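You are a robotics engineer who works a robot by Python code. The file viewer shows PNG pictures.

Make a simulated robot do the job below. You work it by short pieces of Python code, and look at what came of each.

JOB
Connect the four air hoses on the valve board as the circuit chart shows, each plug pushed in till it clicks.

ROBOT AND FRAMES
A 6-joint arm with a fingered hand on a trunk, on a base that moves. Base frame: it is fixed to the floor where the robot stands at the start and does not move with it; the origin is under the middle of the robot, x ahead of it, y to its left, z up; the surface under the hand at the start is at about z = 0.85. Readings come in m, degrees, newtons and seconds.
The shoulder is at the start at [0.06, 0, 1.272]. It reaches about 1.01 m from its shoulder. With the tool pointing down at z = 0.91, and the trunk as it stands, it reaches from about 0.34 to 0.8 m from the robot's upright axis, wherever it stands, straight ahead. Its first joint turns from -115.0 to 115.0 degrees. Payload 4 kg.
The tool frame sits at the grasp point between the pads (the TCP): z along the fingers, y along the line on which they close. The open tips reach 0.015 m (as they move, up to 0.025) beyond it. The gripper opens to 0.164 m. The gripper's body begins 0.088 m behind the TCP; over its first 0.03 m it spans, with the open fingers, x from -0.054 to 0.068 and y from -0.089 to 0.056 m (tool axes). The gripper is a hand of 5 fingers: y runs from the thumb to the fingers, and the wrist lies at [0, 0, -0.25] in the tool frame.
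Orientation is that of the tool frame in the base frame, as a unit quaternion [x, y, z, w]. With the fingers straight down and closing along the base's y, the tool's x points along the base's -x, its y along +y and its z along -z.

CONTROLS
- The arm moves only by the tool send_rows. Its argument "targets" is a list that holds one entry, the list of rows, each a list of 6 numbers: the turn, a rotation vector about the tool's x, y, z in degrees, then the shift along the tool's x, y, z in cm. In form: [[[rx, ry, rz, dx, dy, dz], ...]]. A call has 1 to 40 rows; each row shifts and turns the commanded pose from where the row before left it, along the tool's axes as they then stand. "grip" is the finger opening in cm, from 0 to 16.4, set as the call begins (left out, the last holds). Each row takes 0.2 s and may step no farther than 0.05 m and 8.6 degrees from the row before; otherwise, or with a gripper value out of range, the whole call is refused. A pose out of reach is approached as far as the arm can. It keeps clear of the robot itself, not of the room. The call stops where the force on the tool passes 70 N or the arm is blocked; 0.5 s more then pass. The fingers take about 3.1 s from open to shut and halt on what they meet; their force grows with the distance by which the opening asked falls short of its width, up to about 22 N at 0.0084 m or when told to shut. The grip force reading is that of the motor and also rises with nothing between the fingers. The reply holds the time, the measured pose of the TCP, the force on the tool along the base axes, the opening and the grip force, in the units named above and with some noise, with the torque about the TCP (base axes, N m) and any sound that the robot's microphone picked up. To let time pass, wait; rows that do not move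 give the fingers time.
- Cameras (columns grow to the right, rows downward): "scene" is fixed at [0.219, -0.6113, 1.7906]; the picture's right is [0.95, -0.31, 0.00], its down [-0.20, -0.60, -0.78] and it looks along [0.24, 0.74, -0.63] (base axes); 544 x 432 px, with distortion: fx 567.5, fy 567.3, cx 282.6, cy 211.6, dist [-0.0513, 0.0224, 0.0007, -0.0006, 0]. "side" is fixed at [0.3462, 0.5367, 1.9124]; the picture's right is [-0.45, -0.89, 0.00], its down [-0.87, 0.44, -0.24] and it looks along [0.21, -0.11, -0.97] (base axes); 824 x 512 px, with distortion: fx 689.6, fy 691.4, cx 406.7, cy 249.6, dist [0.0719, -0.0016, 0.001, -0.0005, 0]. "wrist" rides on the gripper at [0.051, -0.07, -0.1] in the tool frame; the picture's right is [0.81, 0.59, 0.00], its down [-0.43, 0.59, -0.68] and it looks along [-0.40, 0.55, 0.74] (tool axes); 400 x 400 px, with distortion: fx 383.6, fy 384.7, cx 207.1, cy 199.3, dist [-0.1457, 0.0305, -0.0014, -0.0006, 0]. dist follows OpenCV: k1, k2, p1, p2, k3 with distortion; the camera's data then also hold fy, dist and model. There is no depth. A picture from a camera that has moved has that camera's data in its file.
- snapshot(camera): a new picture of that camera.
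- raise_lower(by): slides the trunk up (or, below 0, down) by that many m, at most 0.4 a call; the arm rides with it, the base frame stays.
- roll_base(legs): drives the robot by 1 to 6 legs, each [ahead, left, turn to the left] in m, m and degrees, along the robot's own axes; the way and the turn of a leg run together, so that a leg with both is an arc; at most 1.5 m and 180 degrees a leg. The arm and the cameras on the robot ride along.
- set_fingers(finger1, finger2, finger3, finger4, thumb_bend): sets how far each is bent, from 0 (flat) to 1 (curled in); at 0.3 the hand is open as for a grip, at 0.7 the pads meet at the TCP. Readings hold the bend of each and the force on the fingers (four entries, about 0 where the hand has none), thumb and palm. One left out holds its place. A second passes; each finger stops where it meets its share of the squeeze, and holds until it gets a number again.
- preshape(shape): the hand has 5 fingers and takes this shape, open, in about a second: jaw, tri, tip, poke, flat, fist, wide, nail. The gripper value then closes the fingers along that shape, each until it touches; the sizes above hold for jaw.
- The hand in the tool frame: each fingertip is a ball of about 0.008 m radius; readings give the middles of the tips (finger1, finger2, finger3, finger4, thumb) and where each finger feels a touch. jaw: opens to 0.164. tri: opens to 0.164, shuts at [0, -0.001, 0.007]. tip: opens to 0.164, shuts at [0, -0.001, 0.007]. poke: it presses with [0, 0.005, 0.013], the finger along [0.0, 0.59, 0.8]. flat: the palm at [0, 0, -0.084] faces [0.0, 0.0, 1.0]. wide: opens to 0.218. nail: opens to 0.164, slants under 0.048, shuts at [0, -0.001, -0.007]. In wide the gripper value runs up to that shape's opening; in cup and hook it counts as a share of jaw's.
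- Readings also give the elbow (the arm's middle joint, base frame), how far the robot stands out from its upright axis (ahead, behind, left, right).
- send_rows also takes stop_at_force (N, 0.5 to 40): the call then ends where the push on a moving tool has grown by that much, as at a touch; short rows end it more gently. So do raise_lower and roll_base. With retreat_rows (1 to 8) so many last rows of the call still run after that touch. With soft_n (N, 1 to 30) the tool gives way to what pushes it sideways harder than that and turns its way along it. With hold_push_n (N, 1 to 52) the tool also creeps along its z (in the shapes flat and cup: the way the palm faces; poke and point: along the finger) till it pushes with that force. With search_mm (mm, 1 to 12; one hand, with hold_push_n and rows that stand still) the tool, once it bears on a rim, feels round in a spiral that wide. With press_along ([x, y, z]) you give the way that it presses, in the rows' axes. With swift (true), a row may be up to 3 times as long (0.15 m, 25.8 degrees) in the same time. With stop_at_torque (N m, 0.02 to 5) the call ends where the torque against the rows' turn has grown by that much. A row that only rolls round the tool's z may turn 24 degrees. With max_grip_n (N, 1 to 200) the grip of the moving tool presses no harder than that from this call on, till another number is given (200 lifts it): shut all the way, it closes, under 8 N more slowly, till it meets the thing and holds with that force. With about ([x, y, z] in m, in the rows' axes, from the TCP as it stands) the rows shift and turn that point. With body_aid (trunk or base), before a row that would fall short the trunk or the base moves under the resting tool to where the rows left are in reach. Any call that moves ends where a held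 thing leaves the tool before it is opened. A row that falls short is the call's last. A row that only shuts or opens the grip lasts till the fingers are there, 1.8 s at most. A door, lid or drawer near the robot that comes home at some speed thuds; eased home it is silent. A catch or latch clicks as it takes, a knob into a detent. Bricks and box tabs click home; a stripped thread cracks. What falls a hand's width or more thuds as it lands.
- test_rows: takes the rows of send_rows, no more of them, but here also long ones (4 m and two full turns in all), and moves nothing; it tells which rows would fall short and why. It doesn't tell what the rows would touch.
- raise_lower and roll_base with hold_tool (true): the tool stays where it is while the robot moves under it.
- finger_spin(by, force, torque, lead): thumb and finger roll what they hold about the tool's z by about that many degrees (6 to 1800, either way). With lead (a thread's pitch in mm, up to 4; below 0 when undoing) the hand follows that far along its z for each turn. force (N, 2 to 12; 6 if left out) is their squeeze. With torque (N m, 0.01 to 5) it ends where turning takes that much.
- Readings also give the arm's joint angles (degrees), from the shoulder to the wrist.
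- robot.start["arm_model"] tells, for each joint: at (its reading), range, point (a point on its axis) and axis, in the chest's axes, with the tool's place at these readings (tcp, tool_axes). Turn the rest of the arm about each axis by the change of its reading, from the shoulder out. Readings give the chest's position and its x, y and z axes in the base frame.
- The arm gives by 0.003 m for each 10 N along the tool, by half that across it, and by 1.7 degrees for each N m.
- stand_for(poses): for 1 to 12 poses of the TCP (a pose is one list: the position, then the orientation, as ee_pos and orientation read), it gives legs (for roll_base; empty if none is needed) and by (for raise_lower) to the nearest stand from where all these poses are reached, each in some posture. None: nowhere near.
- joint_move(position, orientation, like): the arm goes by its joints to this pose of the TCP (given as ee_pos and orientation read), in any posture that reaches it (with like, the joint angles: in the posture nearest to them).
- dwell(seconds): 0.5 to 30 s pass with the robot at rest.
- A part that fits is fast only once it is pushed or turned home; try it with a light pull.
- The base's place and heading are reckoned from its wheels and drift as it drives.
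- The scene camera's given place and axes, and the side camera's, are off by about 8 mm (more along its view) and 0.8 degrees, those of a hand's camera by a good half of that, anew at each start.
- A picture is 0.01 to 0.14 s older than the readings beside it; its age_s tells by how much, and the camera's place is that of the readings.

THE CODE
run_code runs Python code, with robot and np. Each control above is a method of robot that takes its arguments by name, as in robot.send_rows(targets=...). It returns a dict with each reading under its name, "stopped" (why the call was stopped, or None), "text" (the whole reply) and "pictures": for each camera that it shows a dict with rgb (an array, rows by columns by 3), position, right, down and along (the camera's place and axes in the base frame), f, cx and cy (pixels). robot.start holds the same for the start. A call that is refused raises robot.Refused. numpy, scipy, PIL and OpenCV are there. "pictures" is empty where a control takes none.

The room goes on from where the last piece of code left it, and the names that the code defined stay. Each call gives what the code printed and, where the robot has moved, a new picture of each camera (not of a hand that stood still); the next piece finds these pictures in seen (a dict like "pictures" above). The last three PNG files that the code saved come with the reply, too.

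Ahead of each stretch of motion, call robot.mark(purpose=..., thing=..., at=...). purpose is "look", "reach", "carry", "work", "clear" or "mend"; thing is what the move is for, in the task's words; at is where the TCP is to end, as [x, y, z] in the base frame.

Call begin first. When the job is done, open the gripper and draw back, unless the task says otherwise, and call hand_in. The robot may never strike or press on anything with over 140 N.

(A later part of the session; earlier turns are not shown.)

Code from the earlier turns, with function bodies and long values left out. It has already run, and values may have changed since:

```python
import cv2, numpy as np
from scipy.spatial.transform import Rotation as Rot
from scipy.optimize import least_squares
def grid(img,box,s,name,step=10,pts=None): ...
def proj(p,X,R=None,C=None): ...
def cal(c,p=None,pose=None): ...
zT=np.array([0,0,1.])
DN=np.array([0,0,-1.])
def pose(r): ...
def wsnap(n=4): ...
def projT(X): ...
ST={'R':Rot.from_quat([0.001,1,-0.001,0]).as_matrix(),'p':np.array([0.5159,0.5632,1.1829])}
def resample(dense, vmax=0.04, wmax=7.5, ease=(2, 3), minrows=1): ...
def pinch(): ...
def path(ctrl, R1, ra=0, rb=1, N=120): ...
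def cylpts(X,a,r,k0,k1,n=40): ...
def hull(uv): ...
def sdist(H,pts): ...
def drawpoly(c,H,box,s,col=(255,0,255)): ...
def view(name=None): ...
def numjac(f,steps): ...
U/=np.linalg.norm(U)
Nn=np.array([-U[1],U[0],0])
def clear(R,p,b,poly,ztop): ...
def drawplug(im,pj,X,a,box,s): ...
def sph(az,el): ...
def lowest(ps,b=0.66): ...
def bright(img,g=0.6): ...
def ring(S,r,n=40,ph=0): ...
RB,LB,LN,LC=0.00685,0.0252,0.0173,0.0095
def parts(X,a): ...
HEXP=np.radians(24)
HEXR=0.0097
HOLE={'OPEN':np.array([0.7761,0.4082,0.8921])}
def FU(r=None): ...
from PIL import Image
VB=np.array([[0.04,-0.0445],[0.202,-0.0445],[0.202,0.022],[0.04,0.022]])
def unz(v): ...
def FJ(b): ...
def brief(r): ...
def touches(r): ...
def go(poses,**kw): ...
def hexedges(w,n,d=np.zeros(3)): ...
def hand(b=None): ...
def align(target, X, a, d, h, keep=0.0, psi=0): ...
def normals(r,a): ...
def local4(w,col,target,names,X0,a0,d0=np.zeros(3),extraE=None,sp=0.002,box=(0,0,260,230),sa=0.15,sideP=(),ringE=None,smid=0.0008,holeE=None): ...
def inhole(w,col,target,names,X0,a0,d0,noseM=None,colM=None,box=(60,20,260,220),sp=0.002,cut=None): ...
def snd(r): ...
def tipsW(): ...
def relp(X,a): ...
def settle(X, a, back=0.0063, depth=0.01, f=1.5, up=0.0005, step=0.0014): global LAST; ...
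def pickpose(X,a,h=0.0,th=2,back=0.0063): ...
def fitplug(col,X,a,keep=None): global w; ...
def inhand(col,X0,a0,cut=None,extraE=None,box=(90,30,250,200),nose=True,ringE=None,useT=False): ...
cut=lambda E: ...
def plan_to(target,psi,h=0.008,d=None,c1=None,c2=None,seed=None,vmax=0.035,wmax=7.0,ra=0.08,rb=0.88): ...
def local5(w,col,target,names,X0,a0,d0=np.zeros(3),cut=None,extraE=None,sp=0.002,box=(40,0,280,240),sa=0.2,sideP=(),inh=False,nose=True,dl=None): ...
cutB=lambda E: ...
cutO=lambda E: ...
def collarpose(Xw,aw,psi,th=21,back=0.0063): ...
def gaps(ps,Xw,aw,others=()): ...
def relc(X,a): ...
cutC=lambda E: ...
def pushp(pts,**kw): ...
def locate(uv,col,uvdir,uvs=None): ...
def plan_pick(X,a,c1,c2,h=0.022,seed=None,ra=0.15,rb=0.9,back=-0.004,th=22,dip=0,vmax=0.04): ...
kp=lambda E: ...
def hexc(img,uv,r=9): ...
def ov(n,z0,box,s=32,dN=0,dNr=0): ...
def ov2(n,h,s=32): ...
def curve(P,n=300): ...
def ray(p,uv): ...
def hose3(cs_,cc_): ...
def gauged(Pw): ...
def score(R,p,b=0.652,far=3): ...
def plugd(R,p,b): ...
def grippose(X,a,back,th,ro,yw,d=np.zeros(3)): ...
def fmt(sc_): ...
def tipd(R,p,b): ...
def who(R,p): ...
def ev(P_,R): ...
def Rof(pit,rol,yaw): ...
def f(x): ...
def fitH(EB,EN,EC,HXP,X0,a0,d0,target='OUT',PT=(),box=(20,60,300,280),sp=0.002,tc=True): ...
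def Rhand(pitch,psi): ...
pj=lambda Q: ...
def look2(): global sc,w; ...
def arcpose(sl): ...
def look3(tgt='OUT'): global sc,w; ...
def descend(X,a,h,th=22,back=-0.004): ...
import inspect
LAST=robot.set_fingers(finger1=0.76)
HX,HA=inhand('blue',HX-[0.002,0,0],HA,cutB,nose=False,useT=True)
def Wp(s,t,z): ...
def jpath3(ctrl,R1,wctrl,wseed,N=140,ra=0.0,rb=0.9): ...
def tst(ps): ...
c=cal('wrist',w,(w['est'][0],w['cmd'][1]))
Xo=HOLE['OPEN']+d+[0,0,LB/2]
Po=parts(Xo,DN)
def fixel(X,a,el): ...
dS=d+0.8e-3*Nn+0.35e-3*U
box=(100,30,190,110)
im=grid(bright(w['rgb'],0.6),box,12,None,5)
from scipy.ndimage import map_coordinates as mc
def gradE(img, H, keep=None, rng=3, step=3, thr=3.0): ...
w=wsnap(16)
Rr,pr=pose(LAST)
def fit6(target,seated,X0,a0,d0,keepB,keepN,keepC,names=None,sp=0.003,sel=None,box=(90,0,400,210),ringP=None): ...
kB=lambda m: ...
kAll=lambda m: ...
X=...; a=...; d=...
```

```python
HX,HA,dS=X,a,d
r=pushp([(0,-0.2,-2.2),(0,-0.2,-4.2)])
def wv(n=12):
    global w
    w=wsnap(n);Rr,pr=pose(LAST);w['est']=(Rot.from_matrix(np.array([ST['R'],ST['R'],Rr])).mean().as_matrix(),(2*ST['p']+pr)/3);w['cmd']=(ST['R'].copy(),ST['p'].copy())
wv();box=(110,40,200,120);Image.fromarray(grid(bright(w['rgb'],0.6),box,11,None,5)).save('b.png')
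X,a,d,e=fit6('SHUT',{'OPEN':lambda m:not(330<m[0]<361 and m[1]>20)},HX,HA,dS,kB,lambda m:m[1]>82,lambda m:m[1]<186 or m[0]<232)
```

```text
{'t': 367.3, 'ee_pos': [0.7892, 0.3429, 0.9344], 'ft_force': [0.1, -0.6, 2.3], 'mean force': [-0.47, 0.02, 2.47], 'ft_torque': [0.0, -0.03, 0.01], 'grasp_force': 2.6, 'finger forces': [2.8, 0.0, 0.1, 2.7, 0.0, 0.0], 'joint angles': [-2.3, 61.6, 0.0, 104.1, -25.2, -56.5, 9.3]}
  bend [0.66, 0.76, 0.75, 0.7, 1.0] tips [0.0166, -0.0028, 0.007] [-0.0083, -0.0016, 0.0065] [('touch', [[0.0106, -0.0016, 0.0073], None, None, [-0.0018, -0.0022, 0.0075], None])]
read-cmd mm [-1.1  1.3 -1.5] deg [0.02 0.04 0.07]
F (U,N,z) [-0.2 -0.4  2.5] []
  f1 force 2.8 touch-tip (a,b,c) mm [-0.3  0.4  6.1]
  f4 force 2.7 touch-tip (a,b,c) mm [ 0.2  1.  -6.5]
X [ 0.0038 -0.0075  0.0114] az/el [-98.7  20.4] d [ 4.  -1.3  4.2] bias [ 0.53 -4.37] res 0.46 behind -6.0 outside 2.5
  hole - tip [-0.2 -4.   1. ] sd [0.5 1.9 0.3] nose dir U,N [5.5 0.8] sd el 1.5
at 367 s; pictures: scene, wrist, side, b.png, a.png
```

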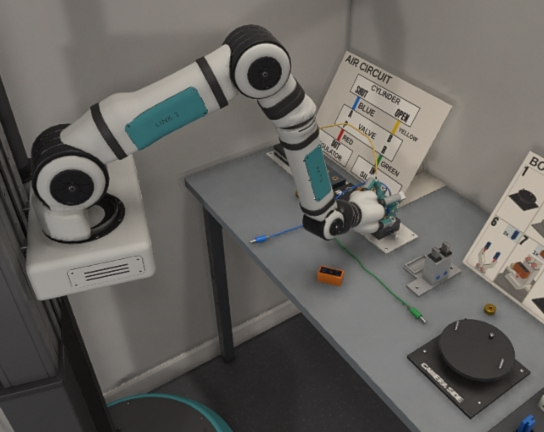

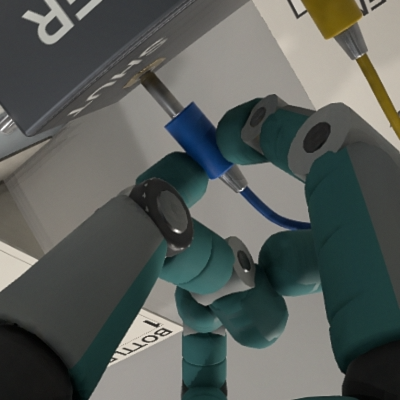

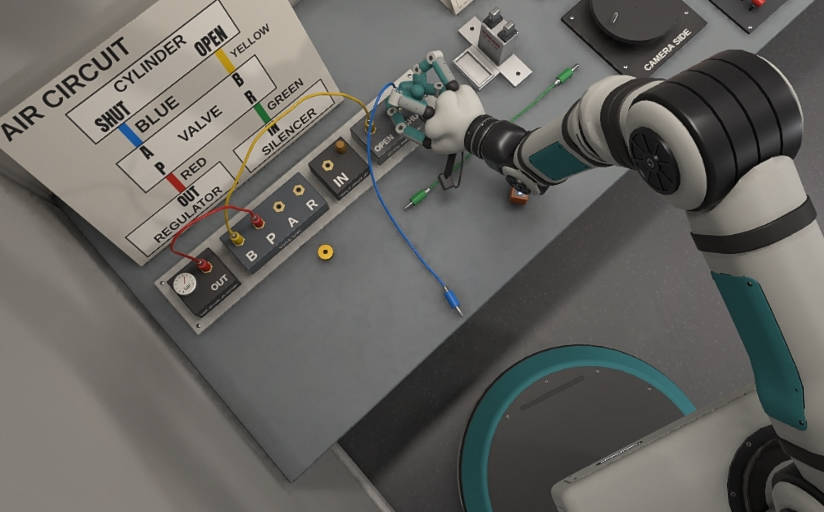

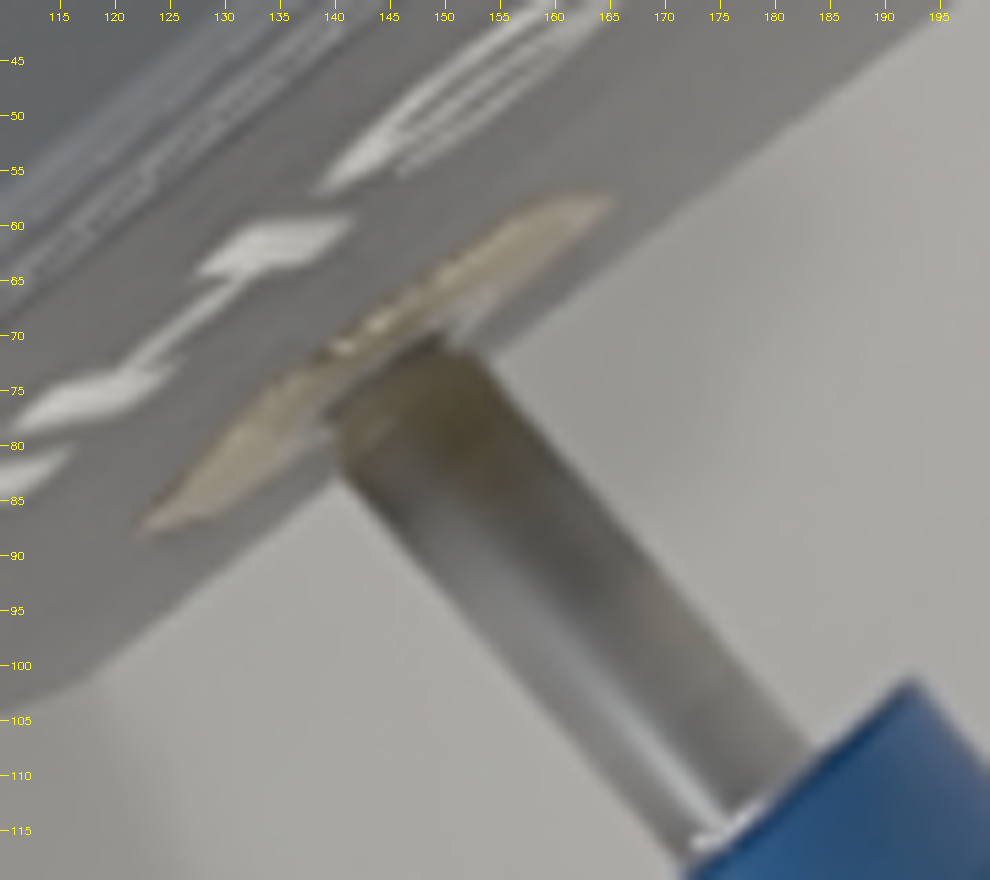

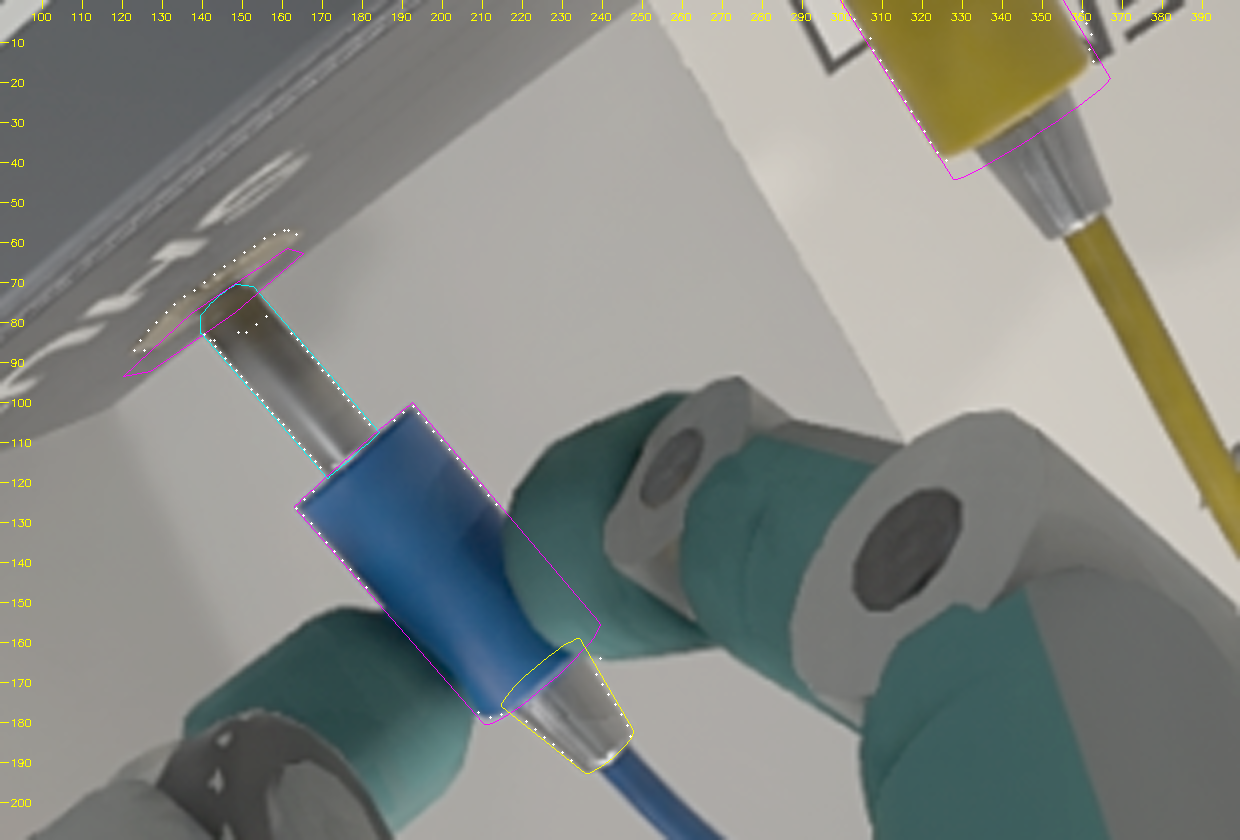

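```python
wv(32)
def rect(img,c0,ang,L=(30,12),s=20,sy=1,gam=0.6):
    u=np.array([np.cos(ang),np.sin(ang)]);v=np.array([-u[1],u[0]])
    A,B=np.meshgrid(np.arange(-L[0],L[0],1/s),np.arange(-L[1],L[1],1/(s*sy)))
    mx=(c0[0]-A*u[0]-B*v[0]).astype(np.float32);my=(c0[1]-A*u[1]-B*v[1]).astype(np.float32)
    im=cv2.remap(img.astype(np.float32),mx,my,cv2.INTER_LANCZOS4);im=np.clip((im-np.percentile(im,0.5))/(np.percentile(im,99.5)-np.percentile(im,0.5)),0,1)**0.8
    im=(im*255).astype(np.uint8).copy()
    for k in range(-L[1],L[1]): y=int((k+L[1])*s*sy);cv2.line(im,(0,y),(10,y),(255,255,0),1);cv2.putText(im,str(k),(12,y+4),0,0.35,(255,255,0),1)
    for k in range(-L[0],L[0],2): x=int((k+L[0])*s);cv2.line(im,(x,0),(x,10),(255,255,0),1);cv2.putText(im,str(k),(x-6,22),0,0.35,(255,255,0),1)
    return im
Image.fromarray(rect(w['rgb'],(144.5,73),np.radians(-36),(30,10),20,2)).save('b.png')
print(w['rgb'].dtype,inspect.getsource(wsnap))
c=cal('wrist',w,(w['est'][0],w['cmd'][1]));v=HOLE['SHUT']+dS-c['position'];print(unz(v),np.degrees(np.arcsin(v[2]/np.linalg.norm(v))))
```

```text
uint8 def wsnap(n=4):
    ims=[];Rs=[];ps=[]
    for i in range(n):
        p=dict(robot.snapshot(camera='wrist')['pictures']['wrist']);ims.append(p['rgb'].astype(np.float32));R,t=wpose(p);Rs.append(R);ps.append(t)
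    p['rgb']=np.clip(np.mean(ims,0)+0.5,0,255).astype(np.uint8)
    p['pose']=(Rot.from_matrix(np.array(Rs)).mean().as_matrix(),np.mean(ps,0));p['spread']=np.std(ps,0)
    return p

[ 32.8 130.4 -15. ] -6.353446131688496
at 367 s; pictures: b.png
```

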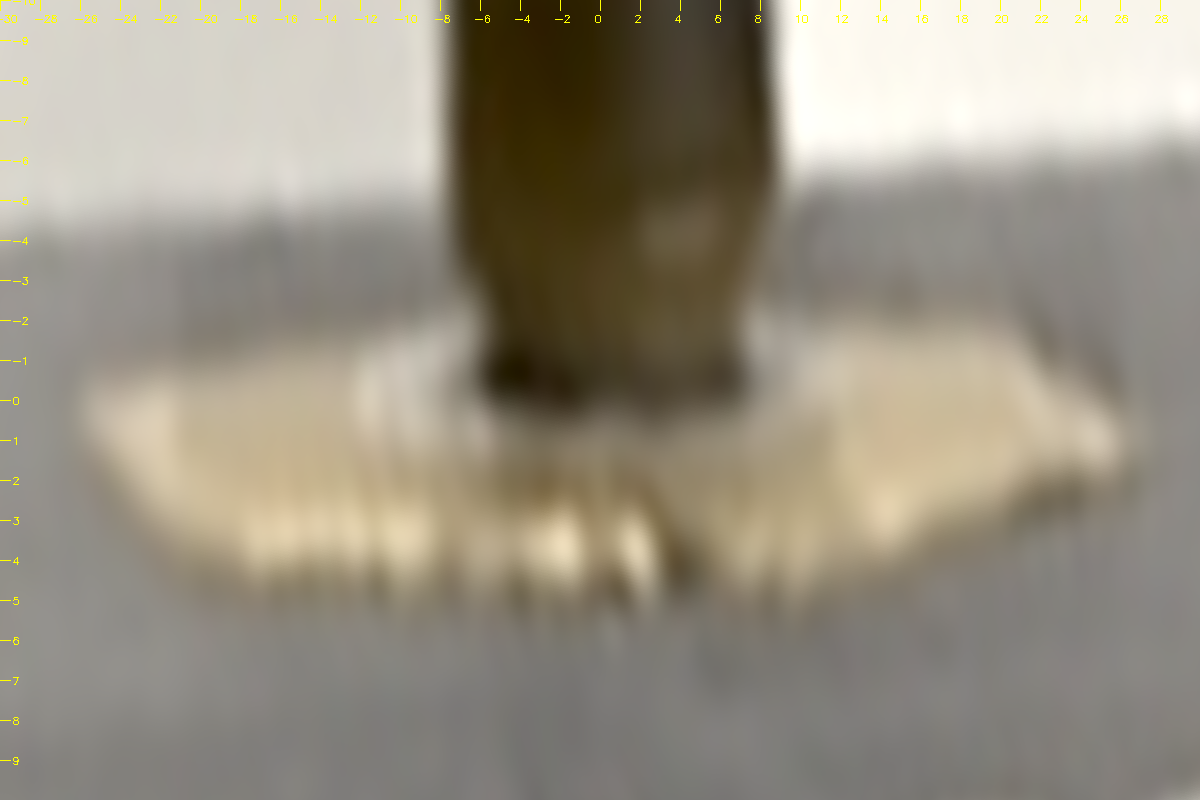

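```python
robot.mark(purpose='mend',thing='blue hose plug',at=[float(v) for v in ST['p']])
r=pushp([(0,0,2.0),(-0.2,-0.8,3.2),(-0.4,-1.7,3.4)])
wv(16);Image.fromarray(rect(w['rgb'],(141,68),np.radians(-36),(30,10),20,2)).save('b.png')
X,a,d,e=fit6('SHUT',{'OPEN':lambda m:not(322<m[0]<355 and m[1]>10)},HX,HA,dS,kB,lambda m:m[1]>76,lambda m:m[1]<186 or m[0]<232)
```

```text
{'t': 368.5, 'ee_pos': [0.7871, 0.3425, 0.9386], 'ft_force': [-0.6, -0.6, -0.1], 'mean force': [-0.25, 0.27, -0.73], 'ft_torque': [-0.01, -0.01, -0.03], 'grasp_force': 2.5, 'finger forces': [2.9, 0.0, 0.1, 2.9, 0.1, 0.1], 'joint angles': [-2.3, 60.9, 0.0, 104.8, -25.2, -56.5, 9.2]}
  bend [0.65, 0.76, 0.75, 0.7, 1.0] tips [0.0177, -0.0044, 0.0071] [-0.0081, -0.0025, 0.0057] [('touch', [[0.0107, -0.0031, 0.0081], None, None, [-0.0016, -0.0028, 0.008], None])]
read-cmd mm [-1.4  1.  -0.7] deg [-0.01  0.17  0.09]
F (U,N,z) [-0.3 -0.2 -0.7] []
  f1 force 2.9 touch-tip (a,b,c) mm [-0.1  1.1  7.1]
  f4 force 2.9 touch-tip (a,b,c) mm [ 0.3  2.3 -6.5]
X [ 0.0038 -0.0089  0.0116] az/el [-98.3  20.9] d [3.7 1.2 2.8] bias [ 0.56 -0.16] res 0.28 behind -5.6 outside 2.9
  hole - tip [ 0.2  0.3 -2.4] sd [0.3 1.5 0.2] nose dir U,N [5.  1.1] sd el 1.1
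at 369 s; pictures: scene, wrist, side, b.png, a.png
```

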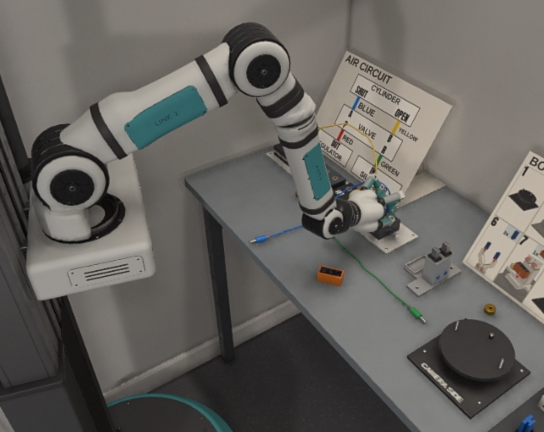

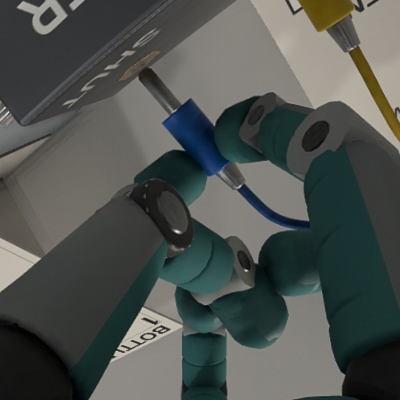

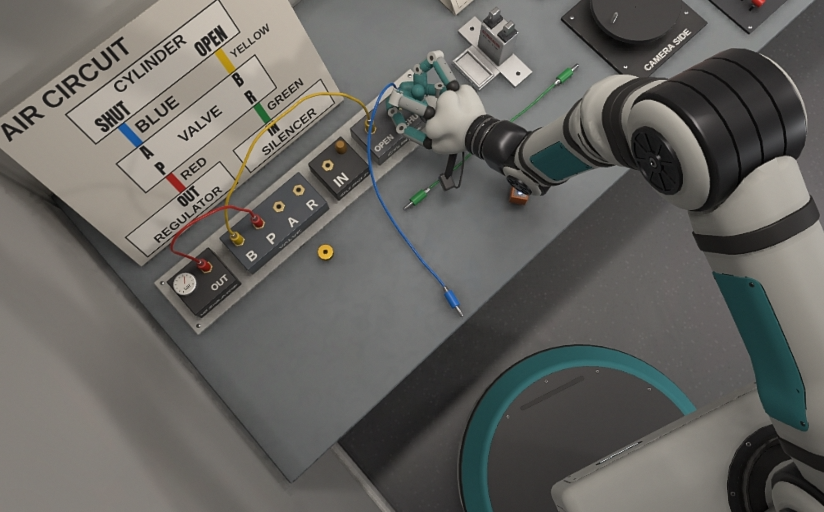

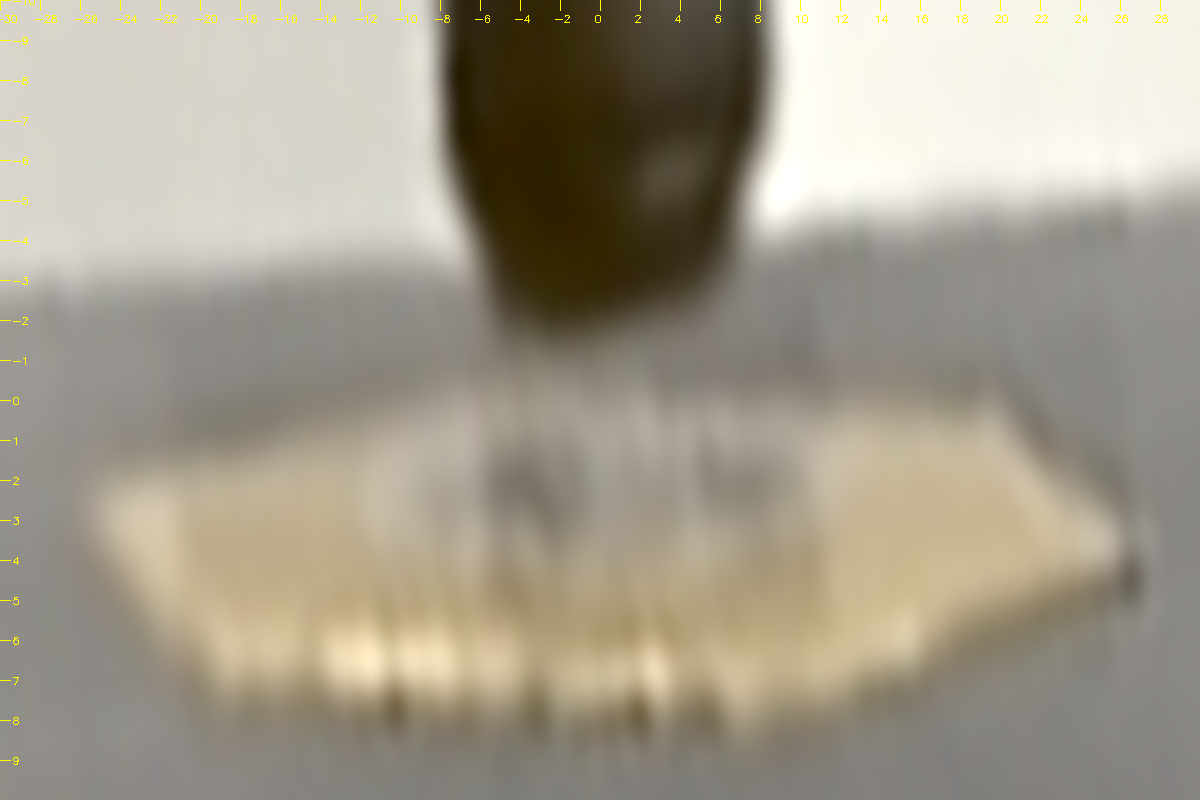

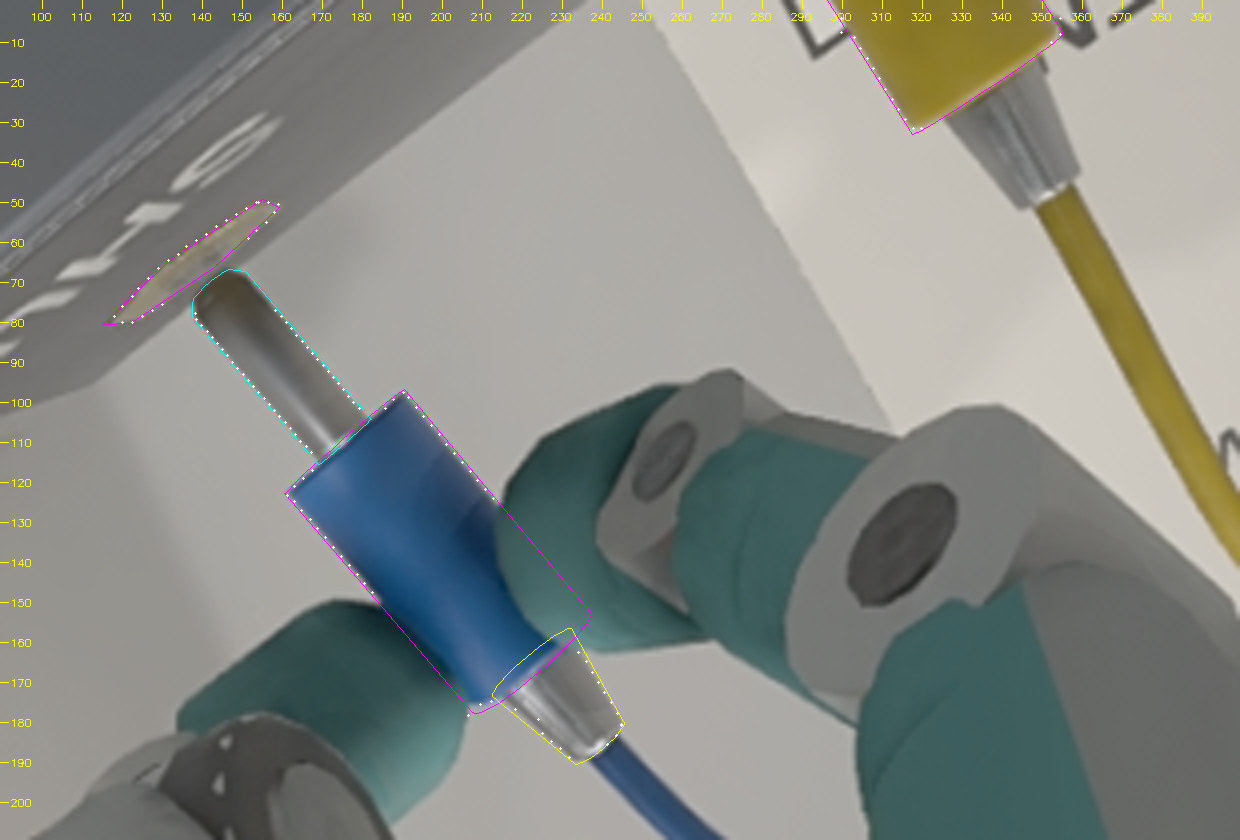

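```python
HX,HA=X,a
r=pushp([(0,-0.2,-2.0),(0,-0.2,-3.7)])
wv(16);Image.fromarray(rect(w['rgb'],(144.5,73),np.radians(-36),(30,10),20,2)).save('b.png')
```

```text
{'t': 369.4, 'ee_pos': [0.7875, 0.341, 0.9343], 'ft_force': [0.1, 0.2, -0.3], 'mean force': [-0.31, 0.23, -0.48], 'ft_torque': [-0.04, 0.01, 0.0], 'grasp_force': 2.9, 'finger forces': [3.0, 0.0, 0.0, 2.8, 0.0, 0.0], 'joint angles': [-2.3, 61.4, 0.0, 104.5, -25.2, -56.7, 9.1]}
  bend [0.65, 0.76, 0.75, 0.7, 1.0] tips [0.0177, -0.0044, 0.0071] [-0.0081, -0.0025, 0.0057] [('touch', [[0.0112, -0.0035, 0.0076], None, None, [-0.0022, -0.0028, 0.0081], None])]
read-cmd mm [-0.8 -0.4 -1.3] deg [-0.01  0.17  0.09]
F (U,N,z) [-0.3 -0.2 -0.5] []
  f1 force 3.0 touch-tip (a,b,c) mm [0.2 0.5 6.6]
  f4 force 2.8 touch-tip (a,b,c) mm [ 0.3  2.4 -5.9]
at 369 s; pictures: scene, wrist, side, b.png
```

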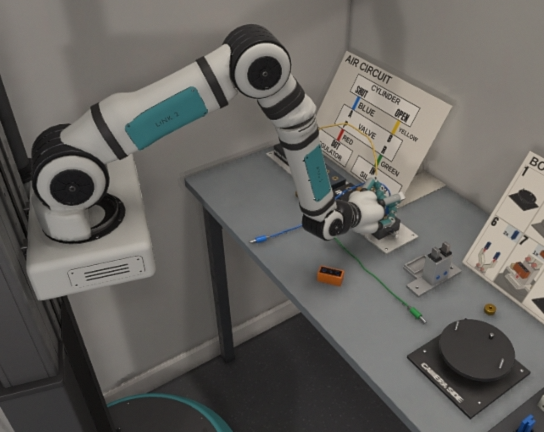

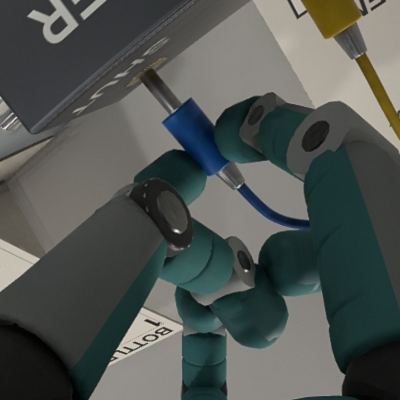

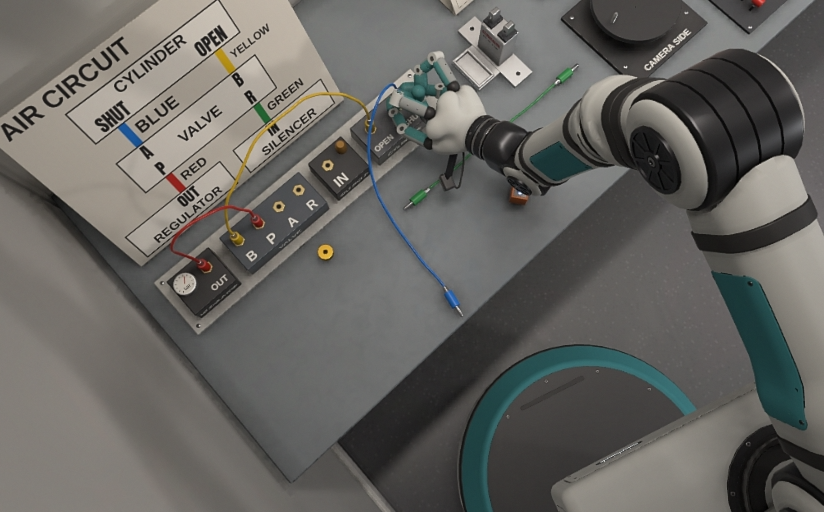

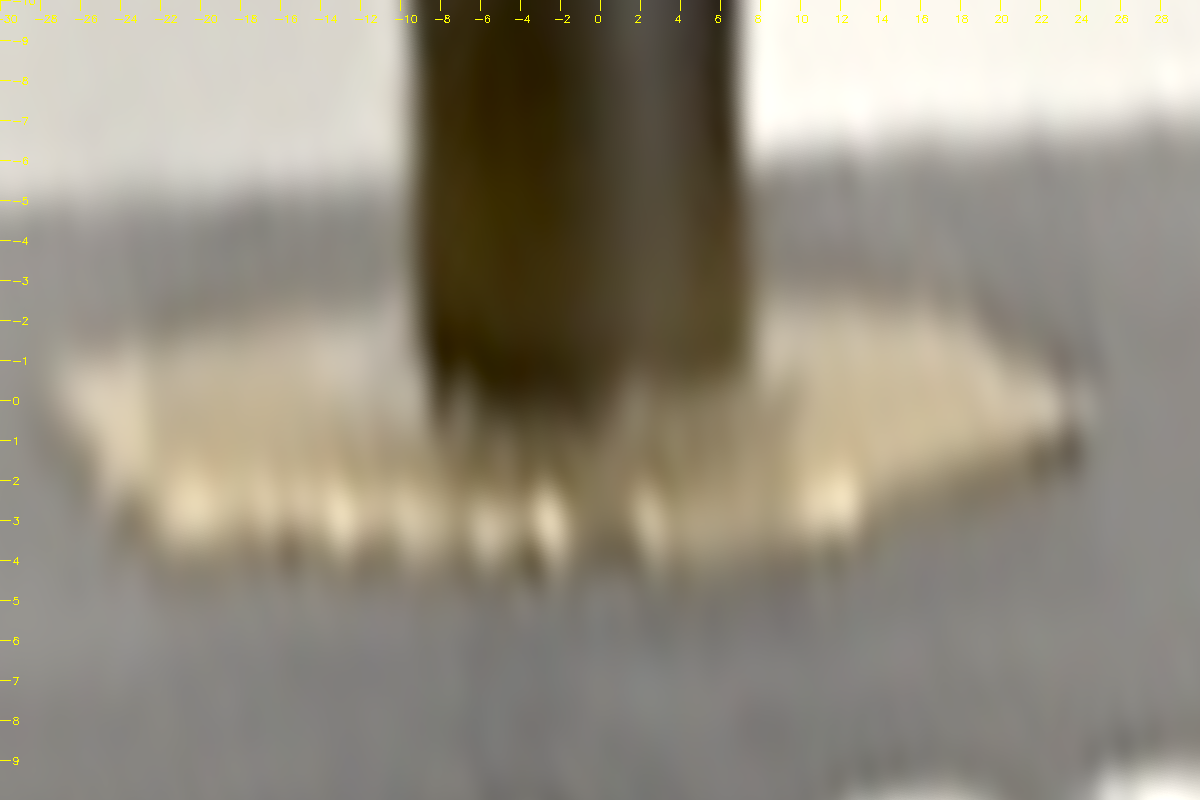

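```python
def erect(X,a,dv,n=3,frac=1.0):
    tipT=X+a*(LB/2+LN);R0=ST['R'];tip=ST['p']+R0@tipT;aw=w['est'][0]@a;ax=np.cross(aw,DN);rv=ax/np.linalg.norm(ax)*np.arcsin(np.linalg.norm(ax))*frac
    D=(dv[0]*U+dv[1]*Nn+np.array([0,0,dv[2]]))*1e-3;out=[]
    for i in range(n):
        k=(i+1)/n;R=Rot.from_rotvec(rv*min(1,k*1.3)).as_matrix()@R0;out.append((R,tip+D*k-R@tipT))
    return out
dS=d
ps=erect(HX,HA,(-0.4,-0.3,-5.2),4);print([clear(R_,p_,0.7,VB,0.892) for R_,p_ in ps[-1:]],lowest(ps))
robot.mark(purpose='work',thing='blue hose plug into SHUT',at=[float(v) for v in ps[-1][1]])
r=go(ps+[ps[-1]]*2);print(FU(r),snd(r));normals(r,HA)
wv(12)
def fitin(target,X0,a0,d,keepB=None,keepN=None,keepC=None,box=(90,20,300,220),sp=0.0007,tc=False,rng=4):
    # plug whose nose stands in the hole
    Rt,pt=w['est'][0],w['cmd'][1];img=w['rgb'];X,a=X0,a0;d0=d;TT=touches(LAST);c=cal('wrist',w,(Rt,pt))
    keepB=keepB or kB;keepC=keepC or kAll
    for it in range(3):
        hz=lambda m:True
        hT=Rt.T@(HOLE[target]+d-pt);kk=(hT-X)@a;Hh=hull(projT(cylpts(X,a,0.006,kk-0.0025,kk+0.03)))
        P_=parts(X,a);Hb=hull(projT(cylpts(X,a,RB+0.0007,-LB/2-0.0007,LB/2+0.0007)));Hn=hull(projT(cylpts(X,a,0.0037,LB/2,LB/2+LN)));Hc=hull(projT(cylpts(X,a,0.005,-LB/2-LC,-LB/2)))
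        ins=lambda H,m:sdist(H,m[None])[0]>0;rg=rng if it==0 else 2.5
        ed={'body':gradE(img,hull(projT(P_['body'])),lambda m:keepB(m) and not ins(Hn,m) and not ins(Hc,m),rng=rg),
            'nose':gradE(img,hull(projT(P_['nose'])),lambda m:(keepN or kAll)(m) and not ins(Hb,m) and not ins(Hh,m),step=2,rng=rg),
            'collar':gradE(img,hull(projT(P_['collar'])),lambda m:keepC(m) and not ins(Hb,m),thr=2,rng=rg)}
        def f(x):
            X=x[:3];a=sph(x[3],x[4]);P_=parts(X,a);r=[(sdist(hull(projT(P_[n])),E)-x[8])/0.6 for n,E in ed.items() if len(E)]
            m=Rt.T@(HOLE[target]+x[5:8]-pt)-X;r.append((m-a*(m@a))/0.0004);r.append((x[5:8]-d0)/sp);r.append((a-a0)/0.2);r.append([(x[8]-0.6)/0.3])
            if tc and len(TT)==2: m=np.mean(TT,0)-X;r.append((m-a*(m@a))/0.001)
            return np.concatenate(r)
        stp=[1e-4]*3+[3e-3]*2+[1e-4]*3+[.1]
        s=least_squares(f,np.r_[X,np.arctan2(a[1],a[0]),np.arcsin(a[2]),d,0.6],x_scale=np.array(stp)*10,loss='soft_l1',jac=numjac(f,stp));x=s.x;X=x[:3];a=sph(x[3],x[4]);d=x[5:8]
    aw=Rt@a;tip=pt+Rt@(X+a*(LB/2+LN));C=np.linalg.inv(s.jac.T@s.jac)
    print('X',X.round(4),'az/el',np.degrees(x[3:5]).round(1),'sd el %.1f'%np.degrees(np.sqrt(C[4,4])),'d',unz(d),'bias %.2f res %.2f'%(x[8],np.abs(s.fun).mean()),'depth %.1f'%((HOLE[target]+d-tip)[2]*1e3),'nose dir U,N',np.degrees(np.arcsin([aw@U,aw@Nn])).round(1));relc(X,a)
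    im=grid(bright(img),box,5,None,10);drawplug(im,projT,X,a,box,5);drawpoly(im,hull(proj(c,ring(HOLE[target]+d,HEXR,6,HEXP))),box,5,(0,255,0))
    for q in np.concatenate(list(ed.values())): cv2.circle(im,tuple(np.round((q-box[:2]+0.5)*5).astype(int).tolist()),1,(255,255,255),-1)
    Image.fromarray(im).save('a.png');return X,a
dS=d+(-0.0*Nn)
X,a=fitin('SHUT',HX-HA*0.0015,HA,dS,tc=True,rng=5)
```

```text
[{'f1': 155.0, 'f2': 190.4, 'f3': 223.9, 'f4': 203.1, 'th': 196.8}] [0.034, 0.034, 0.034, 0.033]
{'t': 370.7, 'ee_pos': [0.7882, 0.3395, 0.9297], 'ft_force': [-0.5, 0.7, 3.7], 'mean force': [-0.12, 0.07, 2.27], 'ft_torque': [0.0, 0.0, 0.01], 'grasp_force': 2.8, 'finger forces': [2.7, 0.0, 0.0, 2.7, 0.0, 0.1], 'joint angles': [-1.1, 62.2, 0.0, 103.3, -28.8, -56.2, 15.7]}
  bend [0.65, 0.76, 0.75, 0.7, 1.0] tips [0.0167, -0.0024, 0.0066] [-0.008, -0.002, 0.0056] [('touch', [[0.0113, -0.0018, 0.008], None, None, [-0.0023, -0.0025, 0.008], None])]
read-cmd mm [-1.6  1.1 -0.4] deg [-0.17  0.14 -0.  ]
[-0.1 -0.1  2.3] []
  f1 force 2.7 touch-tip (a,b,c) mm [0.7 1.2 5.4]
  f4 force 2.7 touch-tip (a,b,c) mm [ 0.5  2.4 -5.7]
X [ 0.004  -0.0077  0.0114] az/el [-98.6  21.7] sd el 0.9 d [3.2 1.  2.8] bias 0.56 res 0.30 depth 5.2 nose dir U,N [0.2 0.8]
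PPC behind ledge -5.5, axis outside 6.2, side(x) 4.7
at 371 s; pictures: scene, wrist, side, a.png
```

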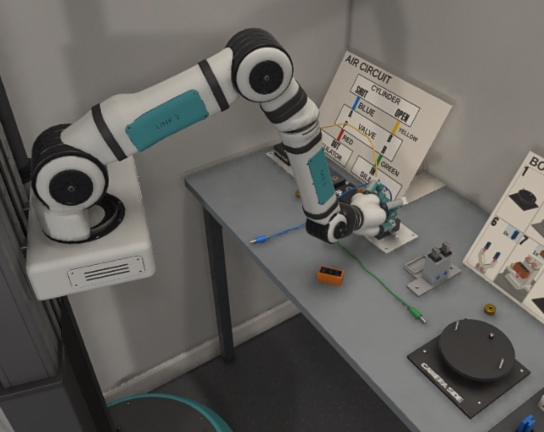

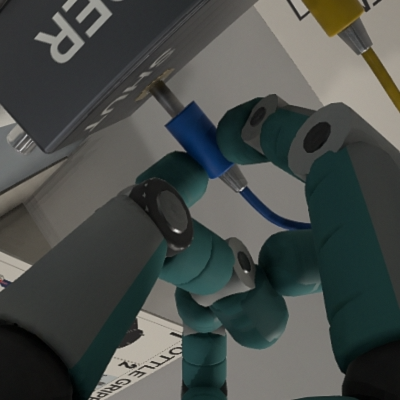

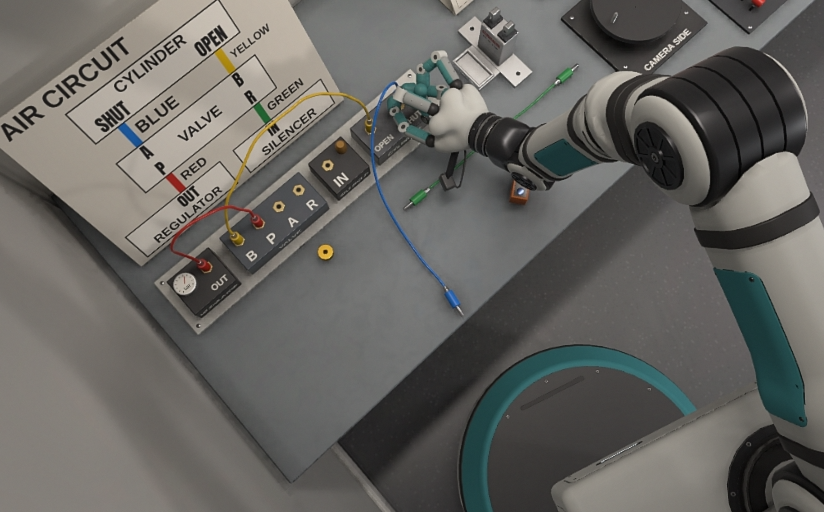

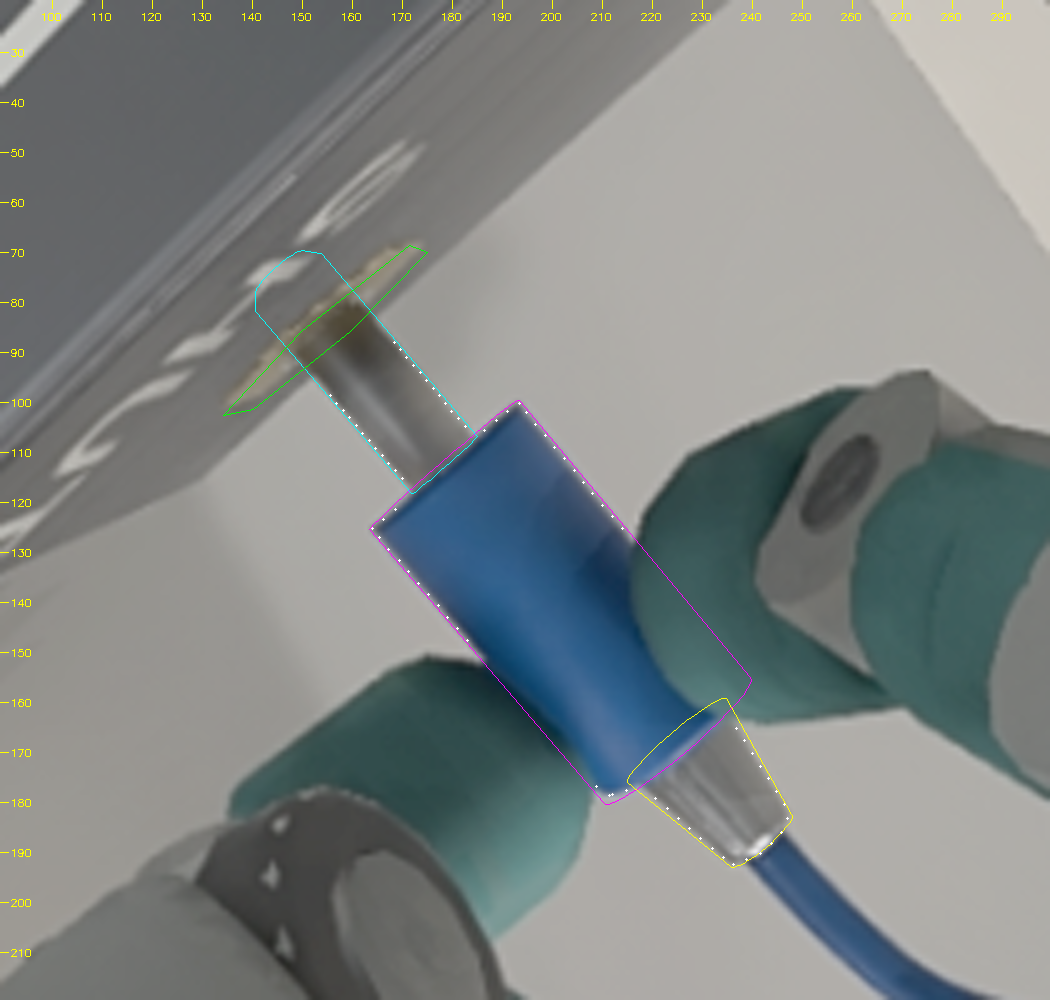

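```python
HX,HA=X,a
LAST=robot.set_fingers(finger1=0.642,finger4=0.668);brief(LAST);print(FU(LAST))
wv(12);X,a=fitin('SHUT',HX,HA,dS,keepB=lambda m:not((m[0]>205 and 126<m[1]<168) or (m[1]>150 and m[0]<200)),rng=6)
```

```text
{'t': 372.0, 'ee_pos': [0.7882, 0.3396, 0.9292], 'ft_force': [-0.4, 0.9, -0.2], 'mean force': [-0.23, 0.03, 0.43], 'ft_torque': [0.02, -0.01, -0.01], 'grasp_force': 0.1, 'finger forces': [0.1, 0.0, 0.1, 0.0, 0.1, 0.0], 'joint angles': [-1.1, 62.2, 0.0, 103.3, -28.7, -56.1, 15.6]}
  bend [0.64, 0.76, 0.75, 0.67, 1.0] tips [0.0193, -0.0046, 0.0068] [-0.0148, -0.0041, 0.0054] []
[-0.1 -0.2  0.4]
X [ 0.0049 -0.007   0.0115] az/el [-100.3   21.2] sd el 0.9 d [3.2 1.1 2.8] bias 0.52 res 0.30 depth 4.5 nose dir U,N [1.8 0.7]
PPC behind ledge -6.4, axis outside 6.7, side(x) 5.5
at 372 s; pictures: scene, wrist, side, a.png
```

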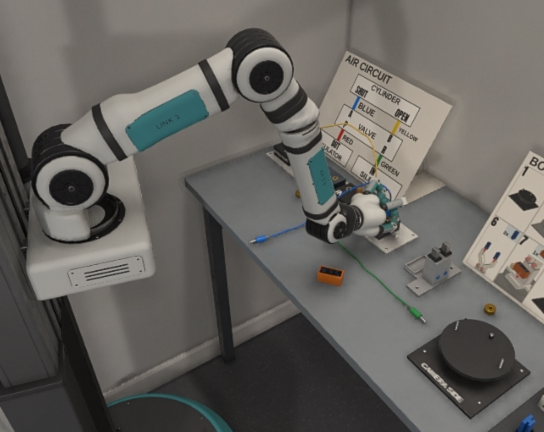

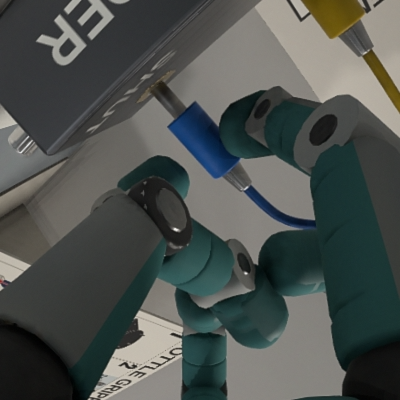

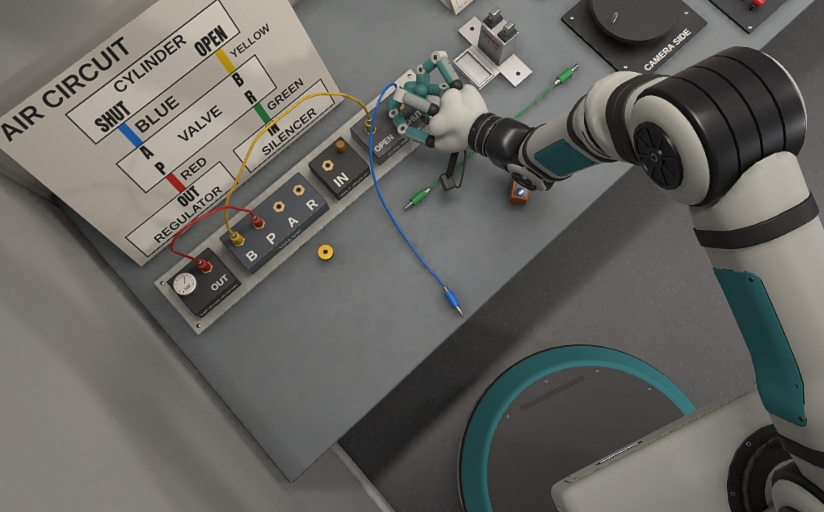

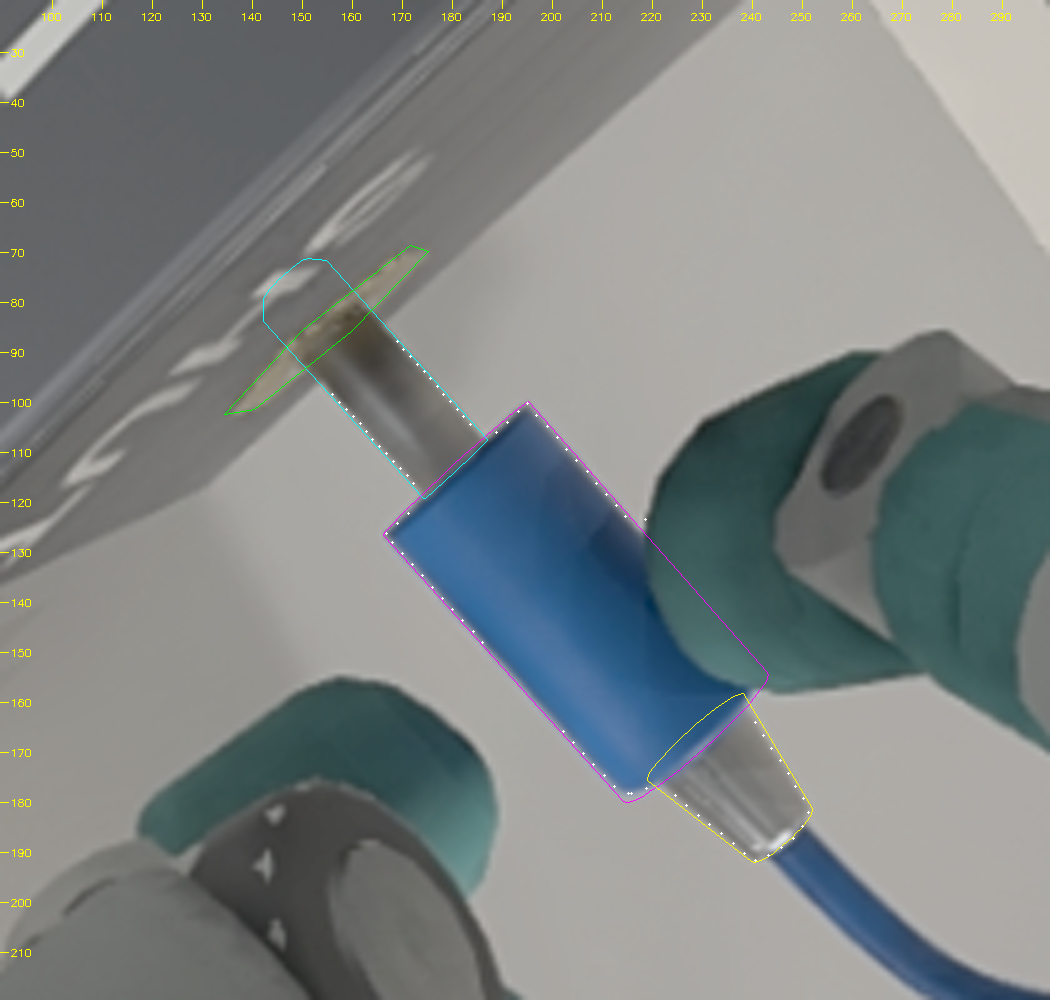

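```python
HX,HA=X,a;Xw=ST['p']+w['est'][0]@X;aw=w['est'][0]@a
P1,R1=collarpose(Xw,aw,8,th=21);P1=P1-R1[:,0]*0.001
p0=pinch();ps=resample(path([p0+(P1-p0)*[0.6,0.6,0.35],P1],R1,ra=0,rb=0.9),vmax=0.005,wmax=3.5,ease=(1,1));gaps(ps,Xw,aw,['OPEN'])
robot.mark(purpose='reach',thing='blue hose plug collar',at=[float(v) for v in ps[-1][1]])
r=go(ps+[ps[-1]]);print(FU(r))
wv(12);X0=w['est'][0].T@(Xw-ST['p']);a0=w['est'][0].T@aw
X,a=fitin('SHUT',X0,a0,dS,keepB=lambda m:not(m[0]>205 and m[1]>120),keepC=lambda m:m[0]<205,rng=7,box=(70,10,280,210))
```

```text
[np.float64(0.8), np.float64(5.9), ('OPEN', 26.4)]
[np.float64(2.1), np.float64(4.3), ('OPEN', 24.5)]
[np.float64(3.2), np.float64(3.2), ('OPEN', 23.2)]
[np.float64(4.4), np.float64(2.5), ('OPEN', 22.4)]
[np.float64(5.3), np.float64(2.7), ('OPEN', 22.3)]
{'t': 373.7, 'ee_pos': [0.7929, 0.3464, 0.9402], 'ft_force': [0.0, 0.1, 0.3], 'ft_torque': [-0.03, 0.02, 0.0], 'grasp_force': 0.1, 'finger forces': [0.0, 0.0, 0.0, 0.0, 0.0, 0.0], 'joint angles': [-3.0, 60.4, 0.0, 104.3, -24.4, -54.9, 6.3]}
  bend [0.64, 0.76, 0.75, 0.66, 1.0] tips [0.0188, -0.0069, 0.007] [-0.0153, -0.0053, 0.007] []
read-cmd mm [-0.2  0.1 -2.5] deg [-0.4  -0.1   0.04]
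[-0.1  0.   0.3]
X [ 0.0016 -0.0191  0.0106] az/el [-92.9  19.3] sd el 1.4 d [2.6 1.1 2.8] bias 0.35 res 0.24 depth 3.6 nose dir U,N [ 3.  -1.3]
PPC behind ledge 5.3, axis outside 1.7, side(x) 2.4
at 374 s; pictures: scene, wrist, side, a.png
```

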